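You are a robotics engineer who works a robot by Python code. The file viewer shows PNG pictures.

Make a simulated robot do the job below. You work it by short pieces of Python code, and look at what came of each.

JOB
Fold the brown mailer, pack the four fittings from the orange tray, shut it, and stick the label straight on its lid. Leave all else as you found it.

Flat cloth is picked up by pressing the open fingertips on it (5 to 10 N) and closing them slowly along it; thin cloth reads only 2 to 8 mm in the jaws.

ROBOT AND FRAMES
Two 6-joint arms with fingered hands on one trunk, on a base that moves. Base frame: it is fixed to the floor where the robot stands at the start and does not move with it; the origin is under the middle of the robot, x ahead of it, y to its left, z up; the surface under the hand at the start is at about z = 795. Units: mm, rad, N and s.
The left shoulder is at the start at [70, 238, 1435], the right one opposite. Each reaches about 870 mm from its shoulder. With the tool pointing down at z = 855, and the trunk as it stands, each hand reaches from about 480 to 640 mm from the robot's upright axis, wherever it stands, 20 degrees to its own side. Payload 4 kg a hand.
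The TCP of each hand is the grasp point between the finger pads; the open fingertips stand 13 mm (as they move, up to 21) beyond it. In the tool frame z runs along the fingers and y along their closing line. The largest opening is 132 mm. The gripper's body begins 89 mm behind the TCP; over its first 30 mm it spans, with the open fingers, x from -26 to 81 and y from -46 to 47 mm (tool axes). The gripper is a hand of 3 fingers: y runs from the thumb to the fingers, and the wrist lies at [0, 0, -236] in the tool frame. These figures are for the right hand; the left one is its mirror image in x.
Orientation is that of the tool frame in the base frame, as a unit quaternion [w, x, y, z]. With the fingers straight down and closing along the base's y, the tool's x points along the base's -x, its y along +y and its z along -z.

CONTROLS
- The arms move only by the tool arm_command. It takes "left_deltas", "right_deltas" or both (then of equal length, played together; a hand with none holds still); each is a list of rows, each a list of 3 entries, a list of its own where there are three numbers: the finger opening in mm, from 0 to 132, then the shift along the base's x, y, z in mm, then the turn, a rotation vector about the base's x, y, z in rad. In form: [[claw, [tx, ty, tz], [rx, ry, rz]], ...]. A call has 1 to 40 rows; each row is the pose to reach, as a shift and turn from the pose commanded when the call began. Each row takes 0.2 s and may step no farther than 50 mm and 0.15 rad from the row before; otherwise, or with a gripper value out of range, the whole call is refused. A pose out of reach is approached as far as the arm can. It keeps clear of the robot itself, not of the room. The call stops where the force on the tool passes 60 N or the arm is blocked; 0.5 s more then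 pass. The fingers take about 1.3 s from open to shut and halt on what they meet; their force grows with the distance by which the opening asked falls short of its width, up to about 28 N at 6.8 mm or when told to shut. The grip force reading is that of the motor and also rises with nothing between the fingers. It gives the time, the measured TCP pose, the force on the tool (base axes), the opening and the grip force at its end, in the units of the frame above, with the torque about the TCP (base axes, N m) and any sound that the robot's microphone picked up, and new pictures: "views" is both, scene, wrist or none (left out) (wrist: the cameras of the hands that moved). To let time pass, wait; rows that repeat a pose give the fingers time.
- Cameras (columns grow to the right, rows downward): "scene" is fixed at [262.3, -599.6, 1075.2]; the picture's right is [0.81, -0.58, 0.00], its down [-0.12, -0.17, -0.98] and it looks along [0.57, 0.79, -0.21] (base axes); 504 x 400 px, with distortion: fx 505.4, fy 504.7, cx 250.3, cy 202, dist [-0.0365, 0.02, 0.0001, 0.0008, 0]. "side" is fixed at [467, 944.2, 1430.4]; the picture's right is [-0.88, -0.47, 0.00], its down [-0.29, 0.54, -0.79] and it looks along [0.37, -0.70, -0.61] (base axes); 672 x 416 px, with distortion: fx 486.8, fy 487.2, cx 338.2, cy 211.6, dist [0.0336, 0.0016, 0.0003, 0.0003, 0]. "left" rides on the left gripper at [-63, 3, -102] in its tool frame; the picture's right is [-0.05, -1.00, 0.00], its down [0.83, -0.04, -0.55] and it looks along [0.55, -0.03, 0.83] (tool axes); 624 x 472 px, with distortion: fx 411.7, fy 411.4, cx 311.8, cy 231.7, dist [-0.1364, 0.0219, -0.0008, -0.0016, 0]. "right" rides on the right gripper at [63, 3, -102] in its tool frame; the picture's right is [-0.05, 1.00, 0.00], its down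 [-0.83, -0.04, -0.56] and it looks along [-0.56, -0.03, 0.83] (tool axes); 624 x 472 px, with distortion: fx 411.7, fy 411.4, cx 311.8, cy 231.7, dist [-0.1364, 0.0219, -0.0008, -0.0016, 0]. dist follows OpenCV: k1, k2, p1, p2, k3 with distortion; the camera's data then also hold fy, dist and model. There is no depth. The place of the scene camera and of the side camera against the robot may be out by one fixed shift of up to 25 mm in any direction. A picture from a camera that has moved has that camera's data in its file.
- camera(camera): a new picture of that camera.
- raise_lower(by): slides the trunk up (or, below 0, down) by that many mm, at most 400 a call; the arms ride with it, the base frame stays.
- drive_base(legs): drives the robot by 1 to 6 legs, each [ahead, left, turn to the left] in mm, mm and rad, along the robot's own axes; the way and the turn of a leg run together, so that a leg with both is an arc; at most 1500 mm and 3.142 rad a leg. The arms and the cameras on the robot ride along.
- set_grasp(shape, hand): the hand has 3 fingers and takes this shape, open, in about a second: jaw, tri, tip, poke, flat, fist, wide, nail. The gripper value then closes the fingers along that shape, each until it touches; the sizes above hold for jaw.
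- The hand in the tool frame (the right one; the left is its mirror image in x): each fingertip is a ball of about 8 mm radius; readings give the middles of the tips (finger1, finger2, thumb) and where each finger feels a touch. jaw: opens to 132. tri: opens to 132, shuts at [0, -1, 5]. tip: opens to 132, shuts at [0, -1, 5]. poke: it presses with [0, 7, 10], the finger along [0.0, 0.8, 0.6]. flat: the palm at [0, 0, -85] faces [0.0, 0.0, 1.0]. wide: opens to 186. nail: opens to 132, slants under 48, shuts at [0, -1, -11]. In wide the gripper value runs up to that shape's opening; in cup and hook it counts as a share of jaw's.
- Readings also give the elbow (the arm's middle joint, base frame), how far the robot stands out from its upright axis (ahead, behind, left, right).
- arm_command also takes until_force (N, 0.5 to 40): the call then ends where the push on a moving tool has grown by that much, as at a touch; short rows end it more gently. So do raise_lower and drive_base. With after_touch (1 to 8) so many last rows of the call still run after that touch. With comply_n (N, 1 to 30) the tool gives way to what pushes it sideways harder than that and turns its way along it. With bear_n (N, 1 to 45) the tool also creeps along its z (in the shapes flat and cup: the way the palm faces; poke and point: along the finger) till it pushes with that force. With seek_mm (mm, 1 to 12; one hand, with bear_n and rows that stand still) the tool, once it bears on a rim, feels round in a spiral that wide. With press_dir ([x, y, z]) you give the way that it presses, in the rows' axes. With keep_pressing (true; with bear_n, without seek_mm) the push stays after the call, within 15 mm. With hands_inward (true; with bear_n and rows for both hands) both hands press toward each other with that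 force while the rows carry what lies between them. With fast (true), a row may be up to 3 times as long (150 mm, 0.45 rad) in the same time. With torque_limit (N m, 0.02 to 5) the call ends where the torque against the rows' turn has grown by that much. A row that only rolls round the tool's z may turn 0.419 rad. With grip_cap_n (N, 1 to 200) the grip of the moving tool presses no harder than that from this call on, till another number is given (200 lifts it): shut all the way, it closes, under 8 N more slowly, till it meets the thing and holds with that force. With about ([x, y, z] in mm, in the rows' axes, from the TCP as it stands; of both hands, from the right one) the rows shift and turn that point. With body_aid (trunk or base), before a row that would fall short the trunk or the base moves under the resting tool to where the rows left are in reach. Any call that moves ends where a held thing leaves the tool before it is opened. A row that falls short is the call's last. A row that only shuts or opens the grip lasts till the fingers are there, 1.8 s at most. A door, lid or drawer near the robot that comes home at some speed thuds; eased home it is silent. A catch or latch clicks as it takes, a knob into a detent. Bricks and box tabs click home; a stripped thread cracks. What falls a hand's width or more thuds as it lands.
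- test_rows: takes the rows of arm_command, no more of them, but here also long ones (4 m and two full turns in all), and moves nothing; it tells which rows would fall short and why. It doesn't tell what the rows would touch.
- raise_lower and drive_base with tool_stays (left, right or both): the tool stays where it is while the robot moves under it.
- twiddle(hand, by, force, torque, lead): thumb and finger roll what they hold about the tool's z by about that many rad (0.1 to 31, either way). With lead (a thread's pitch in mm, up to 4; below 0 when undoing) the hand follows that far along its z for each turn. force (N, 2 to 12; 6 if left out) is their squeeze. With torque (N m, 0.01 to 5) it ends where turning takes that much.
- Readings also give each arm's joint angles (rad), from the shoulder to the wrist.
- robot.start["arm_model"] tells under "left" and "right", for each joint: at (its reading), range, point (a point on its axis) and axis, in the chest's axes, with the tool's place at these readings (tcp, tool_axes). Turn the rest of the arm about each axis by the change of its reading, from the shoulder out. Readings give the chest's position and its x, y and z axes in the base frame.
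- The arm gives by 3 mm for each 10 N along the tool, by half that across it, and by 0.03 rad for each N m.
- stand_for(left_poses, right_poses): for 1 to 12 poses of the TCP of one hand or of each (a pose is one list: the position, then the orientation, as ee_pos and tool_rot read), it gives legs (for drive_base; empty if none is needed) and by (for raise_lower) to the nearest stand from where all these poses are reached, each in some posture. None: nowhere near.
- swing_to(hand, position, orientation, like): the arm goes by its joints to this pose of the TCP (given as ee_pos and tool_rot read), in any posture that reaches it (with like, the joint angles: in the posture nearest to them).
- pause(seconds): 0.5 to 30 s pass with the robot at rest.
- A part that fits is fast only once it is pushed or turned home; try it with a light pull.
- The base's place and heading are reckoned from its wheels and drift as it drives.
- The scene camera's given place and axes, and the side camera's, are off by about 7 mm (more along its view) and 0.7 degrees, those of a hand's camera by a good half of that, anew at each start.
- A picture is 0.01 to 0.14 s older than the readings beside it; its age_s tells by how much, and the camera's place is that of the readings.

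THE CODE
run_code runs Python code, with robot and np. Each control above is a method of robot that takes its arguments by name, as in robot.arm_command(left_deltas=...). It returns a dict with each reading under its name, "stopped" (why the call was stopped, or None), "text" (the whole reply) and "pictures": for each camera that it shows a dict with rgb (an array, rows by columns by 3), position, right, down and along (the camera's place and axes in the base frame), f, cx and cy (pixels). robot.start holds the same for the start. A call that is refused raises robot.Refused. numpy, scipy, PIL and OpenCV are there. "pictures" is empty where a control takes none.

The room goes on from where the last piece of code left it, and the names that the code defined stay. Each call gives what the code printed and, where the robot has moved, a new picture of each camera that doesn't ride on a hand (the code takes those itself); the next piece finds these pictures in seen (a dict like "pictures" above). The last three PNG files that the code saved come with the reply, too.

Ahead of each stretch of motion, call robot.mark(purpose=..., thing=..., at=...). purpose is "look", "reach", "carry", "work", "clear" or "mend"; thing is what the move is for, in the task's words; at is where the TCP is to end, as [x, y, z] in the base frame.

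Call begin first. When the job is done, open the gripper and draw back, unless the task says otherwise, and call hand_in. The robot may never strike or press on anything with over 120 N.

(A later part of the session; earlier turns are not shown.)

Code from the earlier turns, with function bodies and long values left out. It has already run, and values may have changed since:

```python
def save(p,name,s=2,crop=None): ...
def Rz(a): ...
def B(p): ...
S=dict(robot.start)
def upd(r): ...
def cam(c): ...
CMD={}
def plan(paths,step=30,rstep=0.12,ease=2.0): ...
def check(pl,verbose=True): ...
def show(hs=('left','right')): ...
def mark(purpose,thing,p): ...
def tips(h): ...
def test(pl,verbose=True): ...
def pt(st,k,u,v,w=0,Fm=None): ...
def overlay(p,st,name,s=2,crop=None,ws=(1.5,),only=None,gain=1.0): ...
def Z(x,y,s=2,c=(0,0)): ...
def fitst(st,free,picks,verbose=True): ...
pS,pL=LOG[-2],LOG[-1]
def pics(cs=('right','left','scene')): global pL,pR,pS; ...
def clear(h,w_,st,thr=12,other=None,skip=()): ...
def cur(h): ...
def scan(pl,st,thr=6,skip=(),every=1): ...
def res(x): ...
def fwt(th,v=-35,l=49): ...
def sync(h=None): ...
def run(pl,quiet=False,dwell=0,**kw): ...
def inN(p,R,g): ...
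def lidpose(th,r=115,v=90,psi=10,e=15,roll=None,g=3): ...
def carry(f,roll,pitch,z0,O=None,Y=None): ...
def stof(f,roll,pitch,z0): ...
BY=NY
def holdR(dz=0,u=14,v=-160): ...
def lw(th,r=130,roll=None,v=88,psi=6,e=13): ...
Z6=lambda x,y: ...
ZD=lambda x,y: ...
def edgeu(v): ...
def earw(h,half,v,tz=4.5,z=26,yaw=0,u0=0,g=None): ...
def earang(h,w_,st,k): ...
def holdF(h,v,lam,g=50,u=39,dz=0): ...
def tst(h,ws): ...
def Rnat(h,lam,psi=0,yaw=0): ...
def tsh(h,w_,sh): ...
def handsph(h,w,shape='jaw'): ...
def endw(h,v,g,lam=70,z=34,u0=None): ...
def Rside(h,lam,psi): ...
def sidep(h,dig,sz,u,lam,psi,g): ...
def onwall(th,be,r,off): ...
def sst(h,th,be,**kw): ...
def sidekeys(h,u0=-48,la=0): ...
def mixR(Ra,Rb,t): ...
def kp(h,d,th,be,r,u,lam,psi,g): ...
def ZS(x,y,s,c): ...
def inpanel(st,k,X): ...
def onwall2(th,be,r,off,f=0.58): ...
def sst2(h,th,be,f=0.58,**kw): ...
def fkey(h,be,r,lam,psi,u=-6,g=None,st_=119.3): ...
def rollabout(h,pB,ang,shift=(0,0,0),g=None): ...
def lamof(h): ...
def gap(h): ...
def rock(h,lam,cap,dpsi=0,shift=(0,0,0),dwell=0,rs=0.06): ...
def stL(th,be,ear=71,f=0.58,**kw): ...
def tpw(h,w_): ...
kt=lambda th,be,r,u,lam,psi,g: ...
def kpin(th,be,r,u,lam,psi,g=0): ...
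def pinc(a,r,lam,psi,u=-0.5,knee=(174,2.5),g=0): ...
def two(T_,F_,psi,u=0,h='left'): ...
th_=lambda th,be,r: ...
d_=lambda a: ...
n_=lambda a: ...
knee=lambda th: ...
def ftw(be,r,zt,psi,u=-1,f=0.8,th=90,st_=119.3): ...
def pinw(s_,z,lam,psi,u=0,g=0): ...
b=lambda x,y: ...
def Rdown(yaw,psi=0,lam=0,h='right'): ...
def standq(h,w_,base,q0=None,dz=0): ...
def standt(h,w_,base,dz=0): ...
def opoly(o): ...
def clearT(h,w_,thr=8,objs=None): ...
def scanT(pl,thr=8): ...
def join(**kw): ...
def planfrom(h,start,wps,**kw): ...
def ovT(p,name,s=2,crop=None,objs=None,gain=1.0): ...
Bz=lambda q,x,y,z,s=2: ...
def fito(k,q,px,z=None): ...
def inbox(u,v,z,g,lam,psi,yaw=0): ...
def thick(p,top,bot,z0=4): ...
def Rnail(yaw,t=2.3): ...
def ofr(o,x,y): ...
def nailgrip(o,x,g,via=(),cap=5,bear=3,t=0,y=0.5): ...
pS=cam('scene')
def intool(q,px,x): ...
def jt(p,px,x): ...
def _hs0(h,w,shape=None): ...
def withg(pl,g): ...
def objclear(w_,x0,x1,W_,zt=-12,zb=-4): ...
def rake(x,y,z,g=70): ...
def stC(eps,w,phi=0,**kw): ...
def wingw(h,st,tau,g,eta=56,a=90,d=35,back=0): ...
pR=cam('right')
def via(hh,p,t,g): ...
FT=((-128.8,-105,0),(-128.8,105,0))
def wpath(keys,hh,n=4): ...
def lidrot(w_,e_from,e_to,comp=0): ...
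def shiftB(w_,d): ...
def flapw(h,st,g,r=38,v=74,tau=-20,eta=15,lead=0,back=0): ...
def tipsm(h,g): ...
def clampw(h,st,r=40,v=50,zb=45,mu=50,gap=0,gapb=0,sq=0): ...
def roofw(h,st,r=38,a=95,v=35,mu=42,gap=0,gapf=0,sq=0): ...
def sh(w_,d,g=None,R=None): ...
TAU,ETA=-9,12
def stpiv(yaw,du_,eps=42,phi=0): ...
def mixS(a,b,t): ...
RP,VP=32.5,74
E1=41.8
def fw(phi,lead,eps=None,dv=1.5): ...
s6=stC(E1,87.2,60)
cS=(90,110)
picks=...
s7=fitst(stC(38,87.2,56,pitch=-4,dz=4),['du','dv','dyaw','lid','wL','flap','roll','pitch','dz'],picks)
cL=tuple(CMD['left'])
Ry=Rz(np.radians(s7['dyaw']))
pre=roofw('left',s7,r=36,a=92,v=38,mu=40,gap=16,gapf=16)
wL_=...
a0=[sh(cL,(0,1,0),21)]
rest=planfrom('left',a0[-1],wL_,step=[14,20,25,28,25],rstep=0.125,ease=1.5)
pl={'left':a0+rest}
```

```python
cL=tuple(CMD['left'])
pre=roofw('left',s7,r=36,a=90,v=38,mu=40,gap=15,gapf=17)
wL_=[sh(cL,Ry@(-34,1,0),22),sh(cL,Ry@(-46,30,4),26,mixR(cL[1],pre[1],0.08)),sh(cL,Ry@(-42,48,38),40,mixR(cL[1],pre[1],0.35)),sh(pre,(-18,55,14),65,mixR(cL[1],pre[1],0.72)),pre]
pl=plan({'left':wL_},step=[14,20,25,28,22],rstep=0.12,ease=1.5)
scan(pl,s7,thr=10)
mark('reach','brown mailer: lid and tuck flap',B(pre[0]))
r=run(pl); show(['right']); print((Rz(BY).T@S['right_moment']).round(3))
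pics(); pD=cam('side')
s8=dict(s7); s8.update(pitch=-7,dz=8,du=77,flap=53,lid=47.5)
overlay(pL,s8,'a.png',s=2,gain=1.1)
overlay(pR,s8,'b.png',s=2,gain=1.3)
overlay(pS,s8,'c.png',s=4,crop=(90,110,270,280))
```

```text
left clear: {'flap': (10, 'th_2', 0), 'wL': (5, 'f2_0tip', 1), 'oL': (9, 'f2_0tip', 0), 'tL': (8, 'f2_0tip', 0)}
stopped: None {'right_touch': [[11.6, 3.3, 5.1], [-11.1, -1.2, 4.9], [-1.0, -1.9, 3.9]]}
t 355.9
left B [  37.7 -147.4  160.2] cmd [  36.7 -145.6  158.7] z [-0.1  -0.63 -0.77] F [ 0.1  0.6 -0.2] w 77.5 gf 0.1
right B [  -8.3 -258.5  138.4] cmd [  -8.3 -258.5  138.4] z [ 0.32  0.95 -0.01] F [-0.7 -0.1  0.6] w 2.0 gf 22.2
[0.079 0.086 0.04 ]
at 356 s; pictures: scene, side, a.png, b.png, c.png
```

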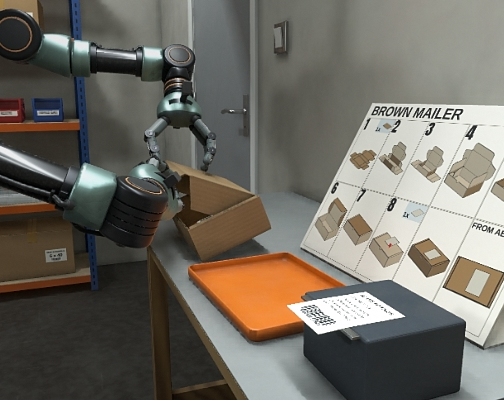

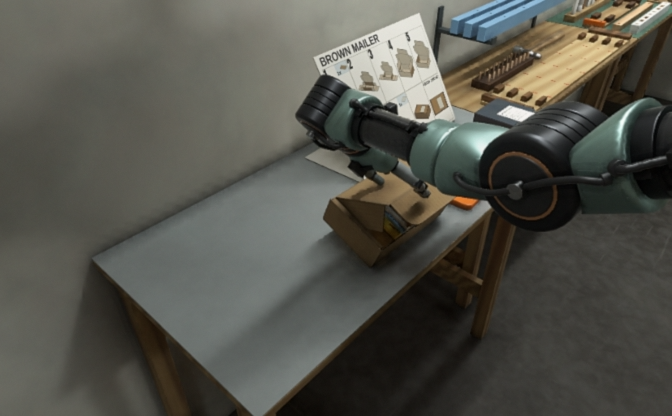

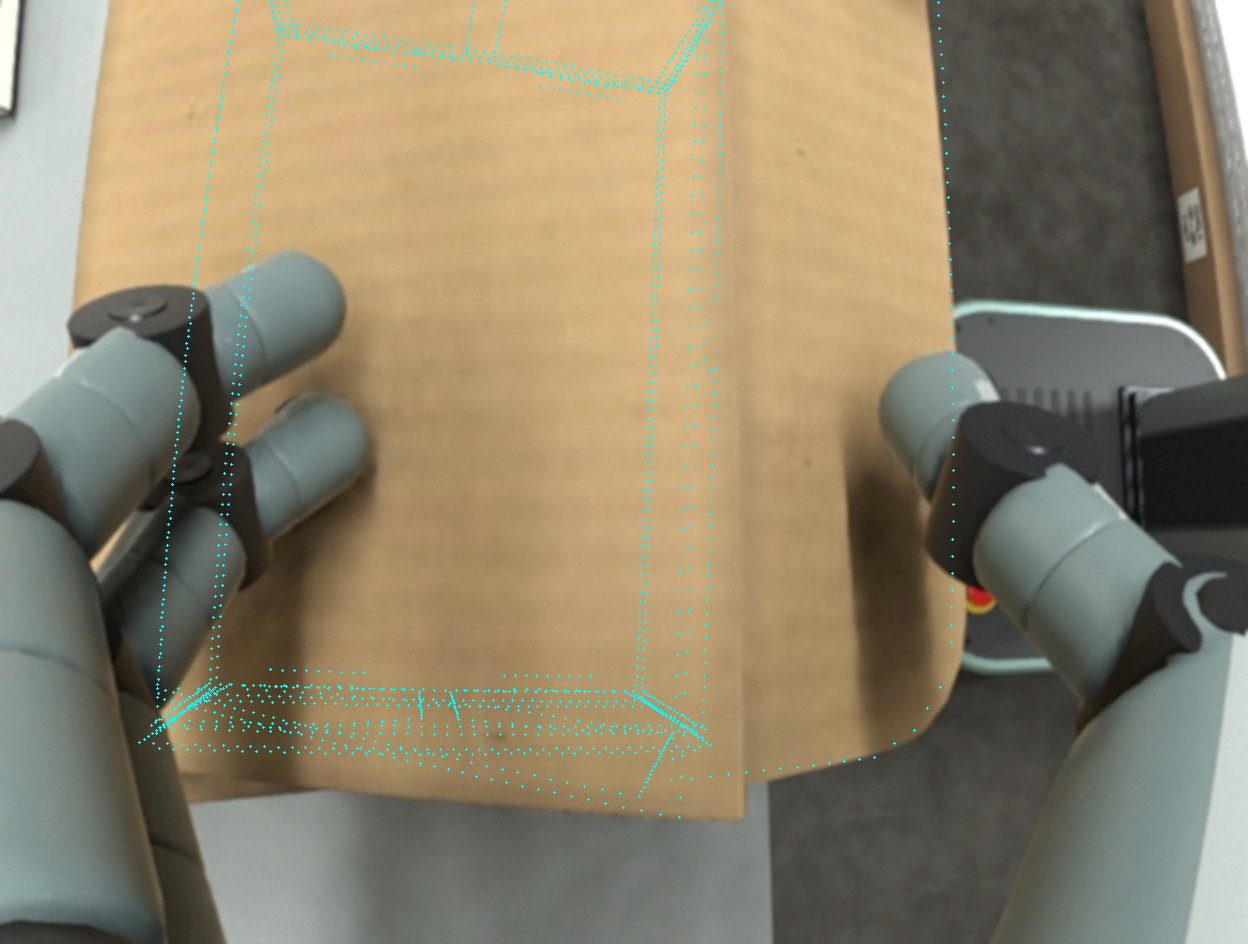

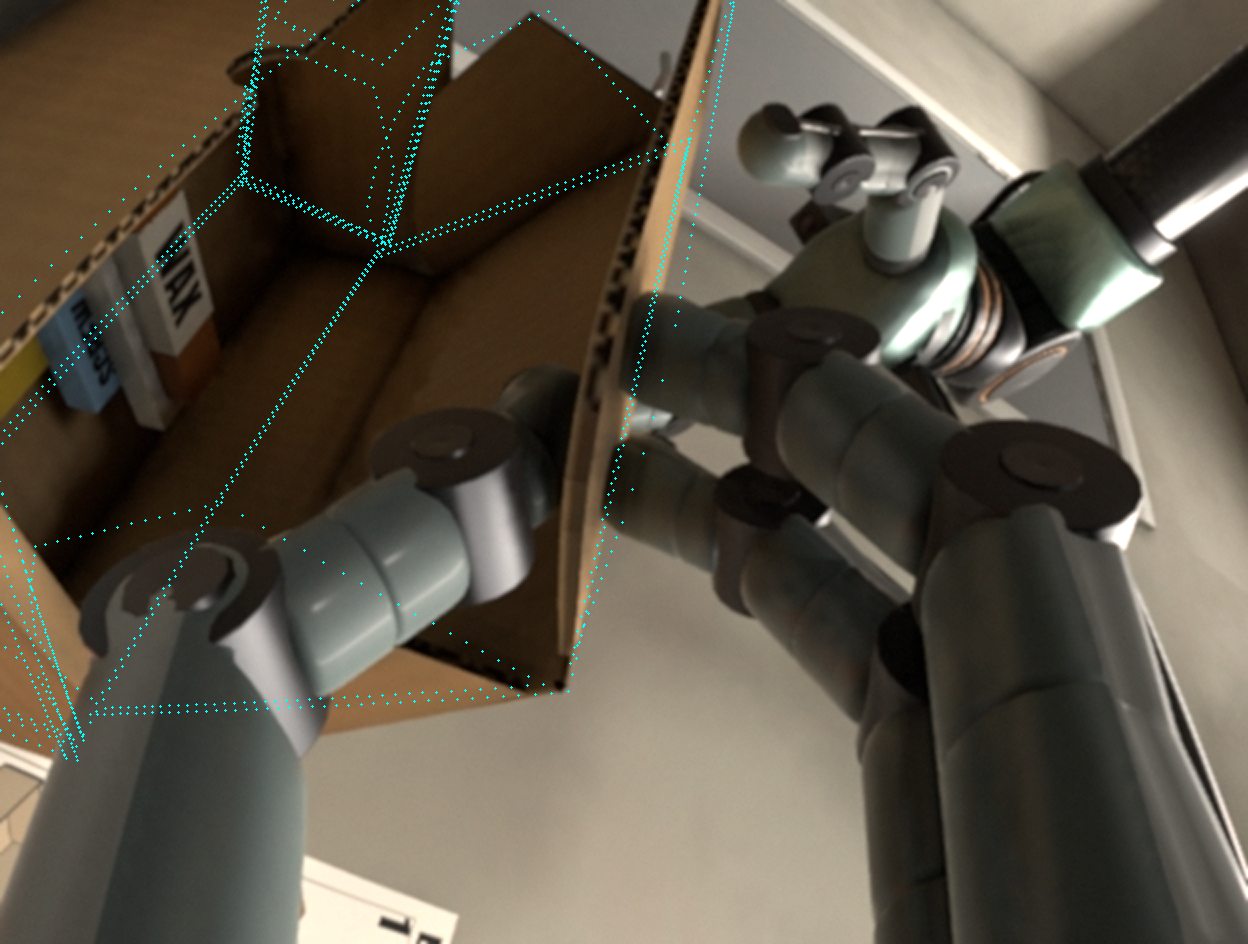

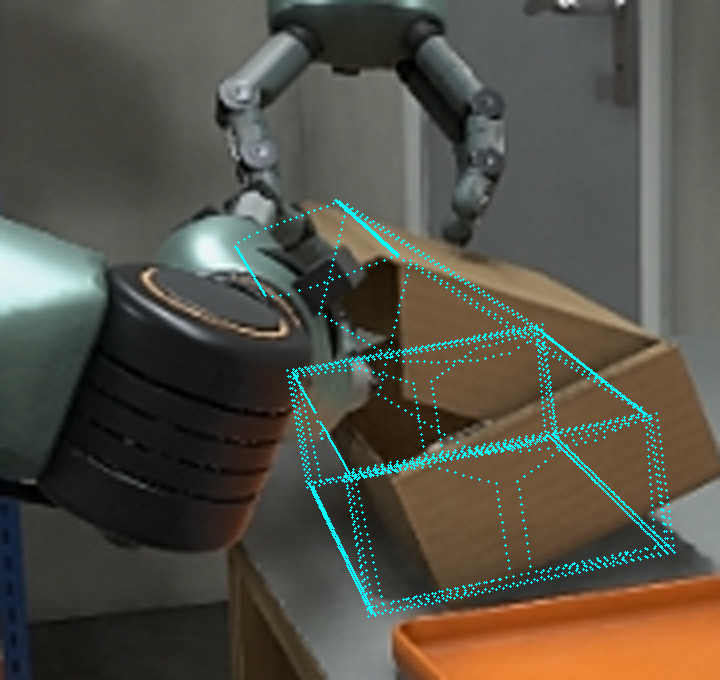

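```python
pics()
save(pS,'a.png',s=7,crop=(150,145,285,280))
picks=[(pL,'lid',(258,97.5,-1.5),Z(744,822)),(pL,'lid',((128.8,-97.5,-1.5),(128.8,97.5,-1.5)),Z(108,30)),(pL,'lid',((128.8,-97.5,-1.5),(128.8,97.5,-1.5)),Z(76,290)),
(pL,'flap',((314.5,-73,-1.5),(314.5,73,-1.5)),Z(927,20)),(pL,'flap',((314.5,-73,-1.5),(314.5,73,-1.5)),Z(950,290)),(pL,'lid',((128.8,97.5,-1.5),(258,97.5,-1.5)),Z(400,795)),
(pR,'flap',(258,-92,0),Z(561,686)),(pR,'F',FT,Z(20,342)),(pR,'F',FT,Z(230,125)),(pR,'flap',((314.5,-73,0),(314.5,73,0)),Z(640,210)),(pR,'flap',((314.5,-73,0),(314.5,73,0)),Z(690,20)),
(pR,'wL',(232.8,150.8,0),Z(532,14)),(pR,'lid',(128.8,97.5,1.5),Z(435,275)),
(pS,'oR',(-67.7,-172.2,-1.5),ZS(392+8,477,4,cS)),(pS,'oR',(67.7,-172.2,-1.5),ZS(673+8,343,4,cS)),(pS,'oR',(-67.7,-109,-1.5),ZS(447+8,606,4,cS))]
s8.update(pitch=-22,dz=25,du=100,flap=42)
s8=fitst(s8,['du','dv','dyaw','lid','flap','roll','pitch','dz'],picks)
print([pt(s8,'floor',a,b).round() for a in(-68,68) for b in(-110,110)], 'eps',89.5-s8['lid'])
print(inpanel(s8,'flap',tips('right'))); print(inpanel(s8,'lid',tips('left'))); print(inpanel(s8,'flap',tips('left')))
overlay(pL,s8,'b.png',s=2,gain=1.1,ws=(-1.5,),only=['lid','flap','tL'])
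overlay(pS,s8,'c.png',s=7,crop=(150,145,285,280))
```

```text
{'du': 106.4, 'dv': -183.6, 'dyaw': 1.2, 'lid': 47.7, 'flap': 46.0, 'roll': -0.1, 'pitch': -21.3, 'dz': 21.9} res [ -0.4  -3.    0.8   2.5  -2.3  -0.4  -0.3   0.8 -13.5  -0.8  -0.1  -0.
  -4.1  -0.   -0.9   1.9   2.    1.8   1.9   2.3   1.1   2.2   1.8]
[array([  45., -295.,   -1.]), array([ 41., -75.,  -1.]), array([ 172., -292.,   48.]), array([167., -72.,  48.])] eps 41.75099294145028
[[304.8 -64.   -9.1]
 [281.4 -70.8 -10.4]
 [291.5 -70.9   4.6]]
[[205.   21.8 -29. ]
 [200.5  40.6 -13.7]
 [293.2  38.    0.8]]
[[200.4  21.8  18. ]
 [208.2  40.6  31.9]
 [283.   38.  -24.8]]
at 356 s; pictures: a.png, b.png, c.png
```

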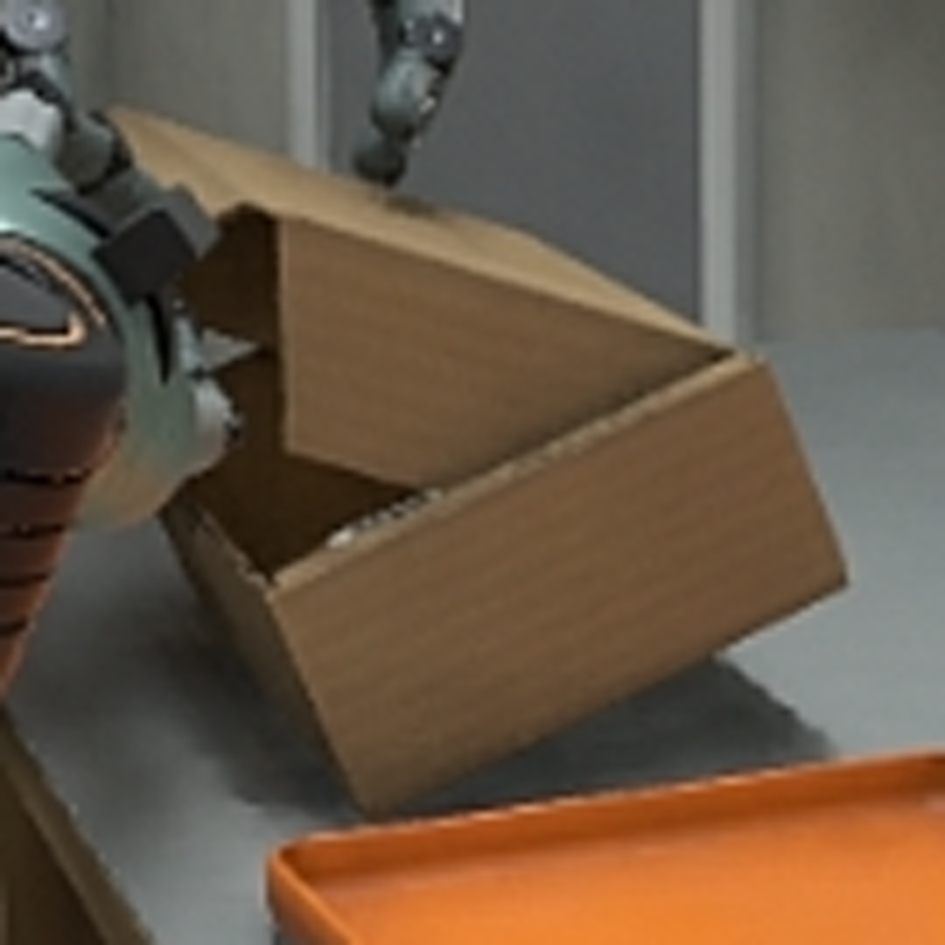

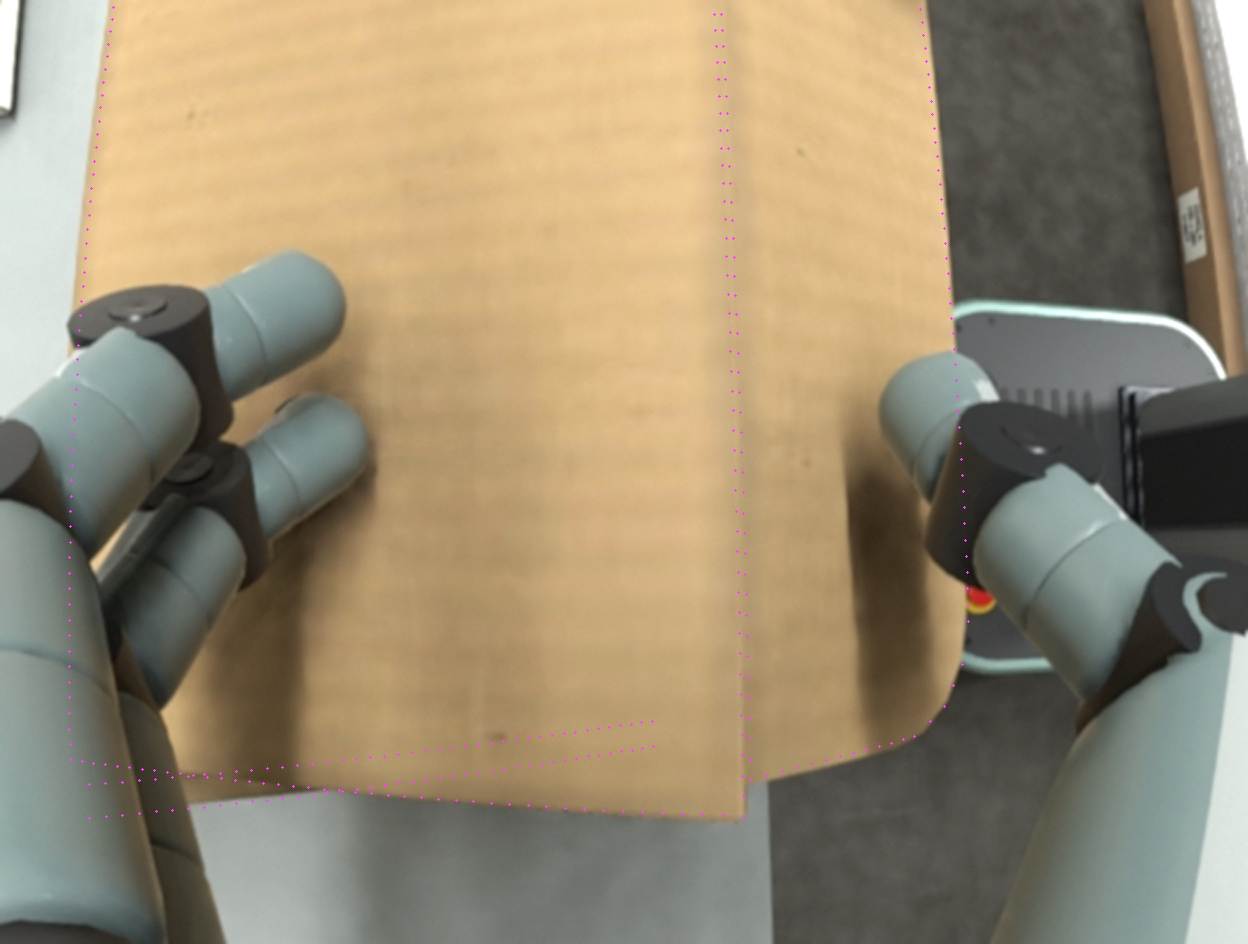

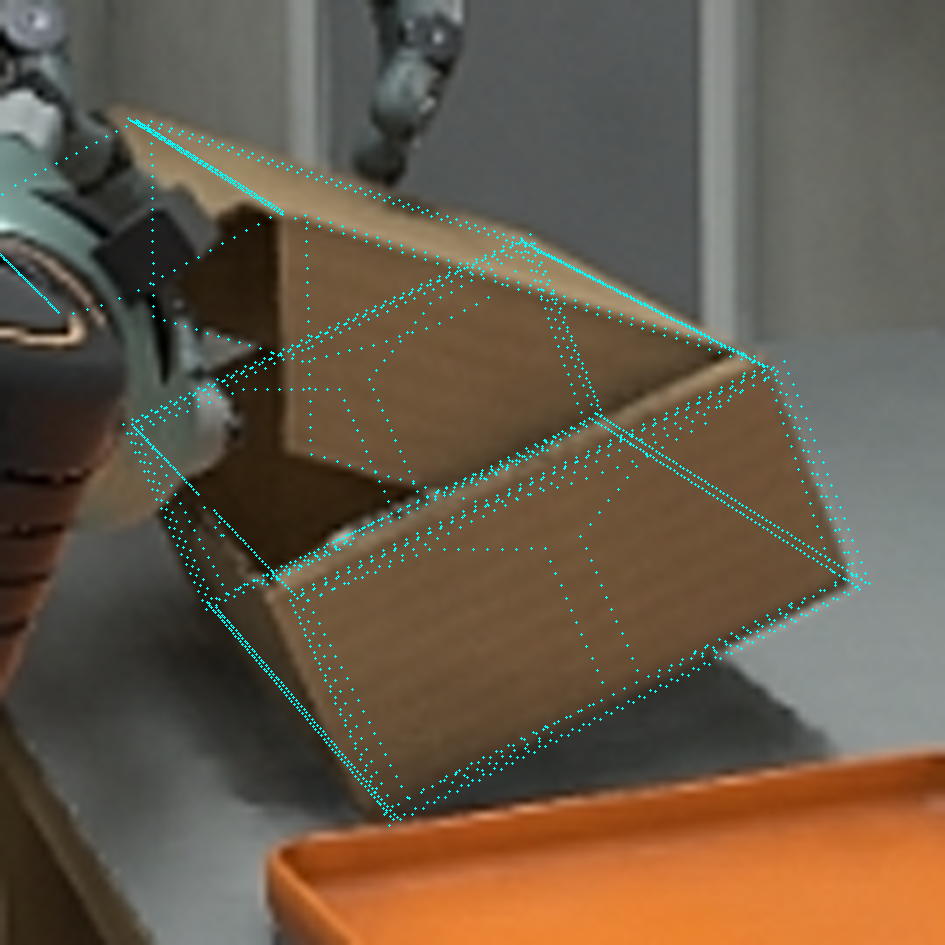

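```python
x,y,hd=S['robot x, y, heading']; bp=B([x,y,0]); base0=(bp[0],bp[1],np.degrees(hd-BY)); print(base0,S['chest position'],S['trunk travel left (down, up)'],S['stands out'])
sF=stC(41.8,87.2,58,du=61,dv=-186,dyaw=-1.5)
for dz in (0,-100,-150,-200):
    print('dz',dz)
    for nm_,h,w_ in (('Rnow','right',cur('right')),('R72','right',flapw('right',dict(sF,flap=72),0,r=RP,v=VP,tau=TAU,eta=ETA,lead=17)),('Lnow','left',cur('left')),
        ('L a50 tilt','left',roofw('left',s8,r=36,a=50,v=38,mu=45,gap=15)),('L a50','left',roofw('left',sF,r=38,a=50,v=38,mu=45)),('L a55 76','left',roofw('left',dict(sF,flap=72),r=38,a=55,v=38,mu=45)),
        ('L in','left',roofw('left',dict(sF,flap=104,lid=69.5),r=36,a=70,v=38,mu=45))):
        print('  ',nm_,B(w_[0]).round(),round(w_[2]),standq(h,w_,base0,dz=dz),standt(h,w_,base0,dz=dz))
```

```text
(np.float64(-588.1186490837861), np.float64(-190.2272697073211), np.float64(-0.14676580489390031)) [94.2, 396.1, 1369.2] [-815.0, 125.0] [705.0, 270.0, 296.0, 342.0]
dz 0
   Rnow [  -8. -258.  138.] 2 ([0.43, 0.09, 0.0, 0.72, 1.75, -1.34, -2.61], 0, 0.4) ok
   R72 [  -3. -263.  132.] 0 ([0.62, 0.09, 0.0, 0.33, 1.8, -1.45, -3.0], 2, 0.0) ok
   Lnow [  38. -147.  160.] 78 ([0.89, -0.07, 0.0, 0.6, 0.65, -1.57, 0.03], 0, 0.33) ok
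   L a50 tilt [  42. -144.  152.] 109 ([0.95, -0.03, 0.0, 0.41, 0.78, -1.49, -0.01], 0, 0.37) ok
   L a50 [  48. -145.  133.] 100 ([1.05, -0.04, 0.0, 0.19, 0.76, -1.45, 0.02], 32, 0.15) FAR
   L a55 76 [  47. -145.  129.] 92 ([1.04, -0.04, 0.0, 0.19, 0.77, -1.41, -0.06], 22, 0.15) FAR
   L in [  29. -144.   91.] 64 ([0.5, -0.04, 0.0, 0.98, 0.81, -1.25, -0.35], 0, 0.36) ok
dz -100
   Rnow [  -8. -258.  138.] 2 ([0.3, 0.12, 0.0, 1.25, 1.68, -1.29, -2.2], 0, 0.52) ok
   R72 [  -3. -263.  132.] 0 ([0.36, 0.12, 0.0, 1.09, 1.75, -1.35, -2.5], 0, 0.5) ok
   Lnow [  38. -147.  160.] 78 ([0.88, -0.08, 0.0, 0.93, 0.67, -1.83, 0.23], 0, 0.18) ok
   L a50 tilt [  42. -144.  152.] 109 ([0.87, -0.04, 0.0, 0.88, 0.79, -1.76, 0.27], 0, 0.24) ok
   L a50 [  48. -145.  133.] 100 ([1.19, -0.03, 0.0, 0.19, 0.78, -1.64, 0.11], 9, 0.15) FAR
   L a55 76 [  47. -145.  129.] 92 ([1.11, -0.04, 0.0, 0.35, 0.78, -1.66, 0.1], 0, 0.32) ok
   L in [  29. -144.   91.] 64 ([0.48, -0.05, 0.0, 1.31, 0.75, -1.48, -0.11], 0, 0.36) ok
dz -150
   Rnow [  -8. -258.  138.] 2 ([0.29, 0.13, 0.0, 1.42, 1.65, -1.28, -2.03], 0, 0.53) ok
   R72 [  -3. -263.  132.] 0 ([0.34, 0.13, 0.0, 1.28, 1.73, -1.33, -2.33], 0, 0.53) ok
   Lnow [  38. -147.  160.] 78 ([0.93, -0.08, 0.0, 1.0, 0.7, -1.92, 0.32], 0, 0.09) ok
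   L a50 tilt [  42. -144.  152.] 109 ([0.91, -0.04, 0.0, 0.97, 0.81, -1.85, 0.36], 0, 0.15) ok
   L a50 [  48. -145.  133.] 100 ([1.27, -0.04, 0.0, 0.19, 0.79, -1.72, 0.17], 1, 0.15) ok
   L a55 76 [  47. -145.  129.] 92 ([1.05, -0.04, 0.0, 0.62, 0.8, -1.81, 0.25], 0, 0.2) ok
   L in [  29. -144.   91.] 64 ([0.52, -0.05, 0.0, 1.42, 0.75, -1.58, -0.01], 0, 0.35) ok
dz -200
   Rnow [  -8. -258.  138.] 2 ([0.31, 0.14, 0.0, 1.55, 1.61, -1.27, -1.88], 0, 0.55) ok
   R72 [  -3. -263.  132.] 0 ([0.34, 0.15, 0.0, 1.43, 1.7, -1.31, -2.17], 0, 0.55) ok
   Lnow [  38. -147.  160.] 78 ([1.0, -0.08, 0.0, 1.04, 0.73, -1.99, 0.39], 0, 0.01) ok
   L a50 tilt [  42. -144.  152.] 109 ([0.96, -0.04, 0.0, 1.03, 0.84, -1.93, 0.45], 0, 0.08) ok
   L a50 [  48. -145.  133.] 100 ([1.2, -0.04, 0.0, 0.48, 0.83, -1.88, 0.34], 0, 0.13) ok
   L a55 76 [  47. -145.  129.] 92 ([1.07, -0.04, 0.0, 0.73, 0.83, -1.9, 0.36], 0, 0.11) ok
   L in [  29. -144.   91.] 64 ([0.57, -0.05, 0.0, 1.5, 0.75, -1.67, 0.08], 0, 0.33) ok
at 356 s; pictures: scene, side
```

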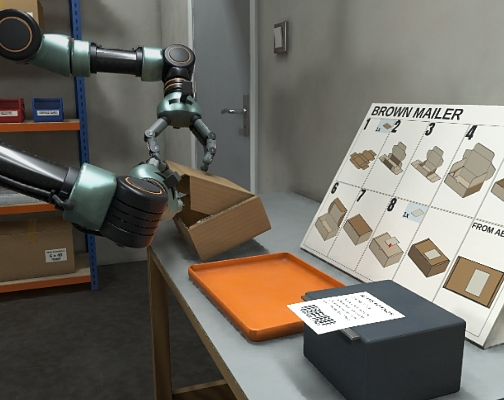

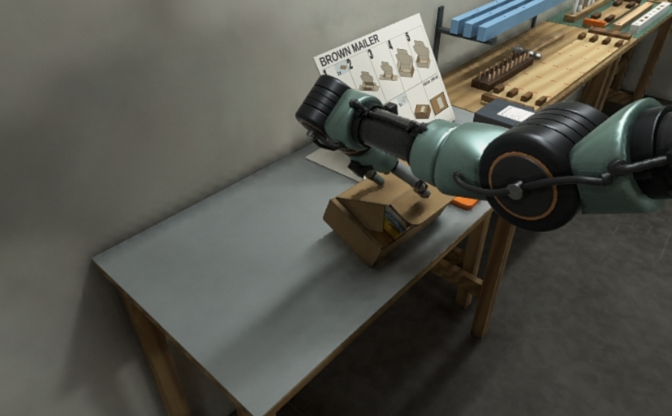

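```python
for dz in (-120,-150):
  for mu,v in ((50,25),(56,15)):
    print('dz',dz,mu,v)
    for nm_,st_,kw in (('tilt',s8,dict(r=34,a=50,gap=12)),('a50',sF,dict(r=36,a=50,gap=4)),('72',dict(sF,flap=72),dict(r=38,a=52)),('95',dict(sF,flap=95,lid=53),dict(r=38,a=56)),('in',dict(sF,flap=104,lid=69.5),dict(r=36,a=60))):
        w_=roofw('left',st_,v=v,mu=mu,**kw)
        print('  ',nm_,B(w_[0]).round(),round(w_[2]),standq('left',w_,base0,dz=dz),standt('left',w_,base0,dz=dz),clear('left',w_,st_,5,cur('right')))
```

```text
dz -120 50 25
   tilt [  44. -156.  151.] 105 ([0.86, -0.03, 0.0, 0.91, 0.88, -1.75, 0.29], 0, 0.26) ok {'lid': (0, 'f2_0tip')}
   a50 [  49. -157.  135.] 101 ([1.2, -0.03, 0.0, 0.19, 0.87, -1.66, 0.15], 8, 0.15) FAR {'lid': (0, 'f2_0tip'), 'flap': (4, 'th_0tip')}
   72 [  48. -157.  128.] 95 ([1.07, -0.03, 0.0, 0.43, 0.87, -1.68, 0.15], 0, 0.32) ok {'lid': (0, 'f2_0tip'), 'flap': (0, 'th_0tip')}
   95 [  44. -157.  115.] 81 ([0.82, -0.04, 0.0, 0.88, 0.85, -1.67, 0.12], 0, 0.34) ok {'lid': (0, 'f2_0tip'), 'flap': (0, 'th_0tip')}
   in [  34. -157.   89.] 73 ([0.56, -0.04, 0.0, 1.22, 0.84, -1.51, -0.08], 0, 0.36) ok {'F': (1, 'th_0tip'), 'lid': (0, 'f2_0tip'), 'flap': (0, 'th_0tip')}
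dz -120 56 15
   tilt [  44. -166.  151.] 106 ([0.83, -0.02, 0.0, 0.9, 0.98, -1.69, 0.26], 0, 0.31) ok {'lid': (0, 'f2_0tip')}
   a50 [  48. -167.  135.] 102 ([1.17, -0.02, 0.0, 0.19, 0.97, -1.63, 0.13], 7, 0.15) FAR {'lid': (0, 'f2_0tip'), 'flap': (4, 'th_0tip')}
   72 [  48. -167.  128.] 95 ([1.05, -0.03, 0.0, 0.42, 0.97, -1.65, 0.12], 0, 0.35) ok {'lid': (0, 'f2_0tip'), 'flap': (0, 'th_0tip')}
   95 [  44. -167.  115.] 82 ([0.81, -0.03, 0.0, 0.83, 0.96, -1.63, 0.08], 0, 0.37) ok {'lid': (0, 'f2_0tip'), 'flap': (0, 'th_0tip')}
   in [  34. -167.   89.] 73 ([0.57, -0.03, 0.0, 1.14, 0.96, -1.48, -0.15], 0, 0.37) ok {'F': (1, 'th_0tip'), 'lid': (0, 'f2_0tip'), 'flap': (0, 'th_0tip')}
dz -150 50 25
   tilt [  44. -156.  151.] 105 ([0.88, -0.04, 0.0, 0.97, 0.89, -1.8, 0.35], 0, 0.21) ok {'lid': (0, 'f2_0tip')}
   a50 [  49. -157.  135.] 101 ([1.25, -0.03, 0.0, 0.19, 0.88, -1.7, 0.19], 3, 0.15) FAR {'lid': (0, 'f2_0tip'), 'flap': (4, 'th_0tip')}
   72 [  48. -157.  128.] 95 ([1.04, -0.03, 0.0, 0.58, 0.88, -1.76, 0.24], 0, 0.24) ok {'lid': (0, 'f2_0tip'), 'flap': (0, 'th_0tip')}
   95 [  44. -157.  115.] 81 ([0.83, -0.04, 0.0, 0.96, 0.86, -1.73, 0.19], 0, 0.28) ok {'lid': (0, 'f2_0tip'), 'flap': (0, 'th_0tip')}
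   in [  34. -157.   89.] 73 ([0.58, -0.04, 0.0, 1.29, 0.84, -1.57, -0.02], 0, 0.36) ok {'F': (1, 'th_0tip'), 'lid': (0, 'f2_0tip'), 'flap': (0, 'th_0tip')}
dz -150 56 15
   tilt [  44. -166.  151.] 106 ([0.85, -0.03, 0.0, 0.97, 0.99, -1.74, 0.33], 0, 0.27) ok {'lid': (0, 'f2_0tip')}
   a50 [  48. -167.  135.] 102 ([1.22, -0.03, 0.0, 0.19, 0.98, -1.68, 0.17], 1, 0.15) ok {'lid': (0, 'f2_0tip'), 'flap': (4, 'th_0tip')}
   72 [  48. -167.  128.] 95 ([1.01, -0.03, 0.0, 0.59, 0.98, -1.73, 0.23], 0, 0.28) ok {'lid': (0, 'f2_0tip'), 'flap': (0, 'th_0tip')}
   95 [  44. -167.  115.] 82 ([0.81, -0.03, 0.0, 0.92, 0.97, -1.68, 0.15], 0, 0.33) ok {'lid': (0, 'f2_0tip'), 'flap': (0, 'th_0tip')}
   in [  34. -167.   89.] 73 ([0.58, -0.03, 0.0, 1.21, 0.96, -1.53, -0.08], 0, 0.37) ok {'F': (1, 'th_0tip'), 'lid': (0, 'f2_0tip'), 'flap': (0, 'th_0tip')}
at 356 s; pictures: scene, side
```

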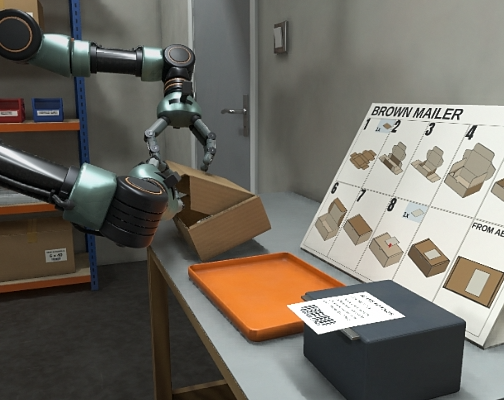

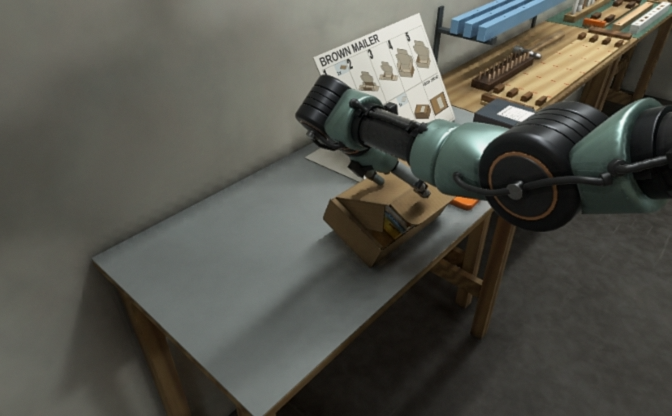

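```python
for du_ in (70,90):
    b1=(base0[0]+du_,base0[1],base0[2]); print('base +',du_)
    sF=stC(41.8,87.2,58,du=70,dv=-186,dyaw=-0.5)
    for nm_,w_ in (('Rnow',cur('right')),('R72',flapw('right',dict(sF,flap=72),0,r=RP,v=VP,tau=TAU,eta=ETA,lead=17))):
        print('  ',nm_,B(w_[0]).round(),standq('right',w_,b1),standt('right',w_,b1))
    for nm_,st_,kw in (('tilt',s8,dict(r=34,a=45,gap=12)),('a50',sF,dict(r=36,a=45,gap=4)),('72',dict(sF,flap=72),dict(r=38,a=50)),('95',dict(sF,flap=95,lid=53),dict(r=38,a=56)),('in',dict(sF,flap=104,lid=69.5),dict(r=36,a=60))):
        w_=roofw('left',st_,v=30,mu=45,**kw)
        print('  ',nm_,B(w_[0]).round(),round(w_[2]),standq('left',w_,b1),standt('left',w_,b1))
```

```text
base + 70
   Rnow [  -8. -258.  138.] ([0.14, 0.11, 0.0, 1.13, 1.76, -1.31, -2.49], 0, 0.51) ok
   R72 [   8. -264.  132.] ([0.29, 0.11, 0.0, 0.86, 1.8, -1.42, -2.81], 0, 0.2) ok
   tilt [  46. -152.  150.] 110 ([0.57, -0.06, 0.0, 1.08, 0.75, -1.69, 0.19], 0, 0.32) ok
   a50 [  59. -153.  133.] 106 ([1.01, -0.05, 0.0, 0.19, 0.78, -1.55, 0.04], 1, 0.15) ok
   72 [  57. -153.  128.] 96 ([0.76, -0.05, 0.0, 0.67, 0.76, -1.64, 0.11], 0, 0.35) ok
   95 [  52. -153.  115.] 81 ([0.55, -0.06, 0.0, 1.01, 0.74, -1.57, 0.03], 0, 0.34) ok
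   in [  42. -153.   89.] 72 ([0.31, -0.07, 0.0, 1.26, 0.74, -1.35, -0.21], 0, 0.34) ok
base + 90
   Rnow [  -8. -258.  138.] ([0.07, 0.11, 0.0, 1.21, 1.76, -1.3, -2.47], 0, 0.52) ok
   R72 [   8. -264.  132.] ([0.21, 0.12, 0.0, 0.97, 1.81, -1.41, -2.78], 0, 0.23) ok
   tilt [  46. -152.  150.] 110 ([0.49, -0.06, 0.0, 1.2, 0.75, -1.73, 0.22], 0, 0.28) ok
   a50 [  59. -153.  133.] 106 ([0.77, -0.05, 0.0, 0.64, 0.77, -1.71, 0.19], 0, 0.29) ok
   72 [  57. -153.  128.] 96 ([0.65, -0.05, 0.0, 0.86, 0.76, -1.7, 0.17], 0, 0.31) ok
   95 [  52. -153.  115.] 81 ([0.47, -0.06, 0.0, 1.13, 0.73, -1.6, 0.06], 0, 0.34) ok
   in [  42. -153.   89.] 72 ([0.24, -0.07, 0.0, 1.36, 0.74, -1.37, -0.19], 0, 0.33) ok
at 356 s; pictures: scene, side
```

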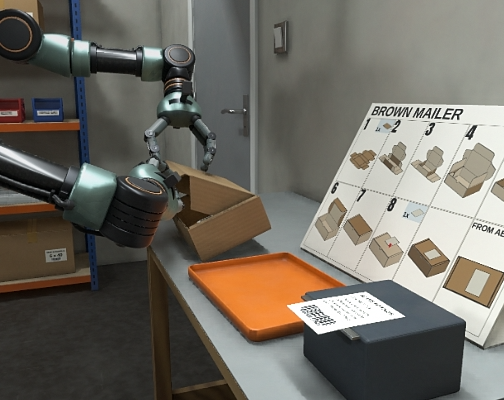

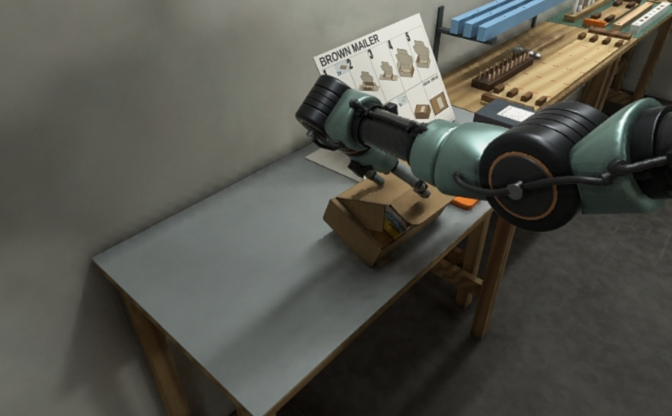

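```python
mark('mend','brown mailer: press its back down',B(CMD['left'][0]))
r=upd(robot.drive_base(legs=[[100,0,0]],tool_stays='both')); print(r['stopped'],r['robot x, y, heading'],r.get('left_touch'),r.get('right_touch')); sync(); show()
print((Rz(BY).T@S['right_moment']).round(3))
pics()
overlay(pL,s8,'b.png',s=2,gain=1.1,ws=(-1.5,),only=['lid','flap','tL'])
overlay(pS,s8,'c.png',s=7,crop=(150,145,285,280))
overlay(pR,s8,'a.png',s=2,gain=1.3)
```

```text
None [187.3, 367.4, -0.289] None [[12.6, 2.8, 4.2], [-11.1, 0.9, 5.1], [-0.9, -2.1, 2.4]]
left B [  36.9 -146.3  159.8] cmd [  36.9 -146.3  159.8] z [-0.1  -0.63 -0.77] F [ 0.6 -0.7  0.3] w 77.7 gf 0.0
right B [  -8.8 -258.8  138.6] cmd [  -8.8 -258.8  138.6] z [ 0.32  0.95 -0.01] F [-0.3 -0.8 -1. ] w 2.0 gf 22.2
[0.093 0.038 0.07 ]
at 359 s; pictures: scene, side, b.png, c.png, a.png
```

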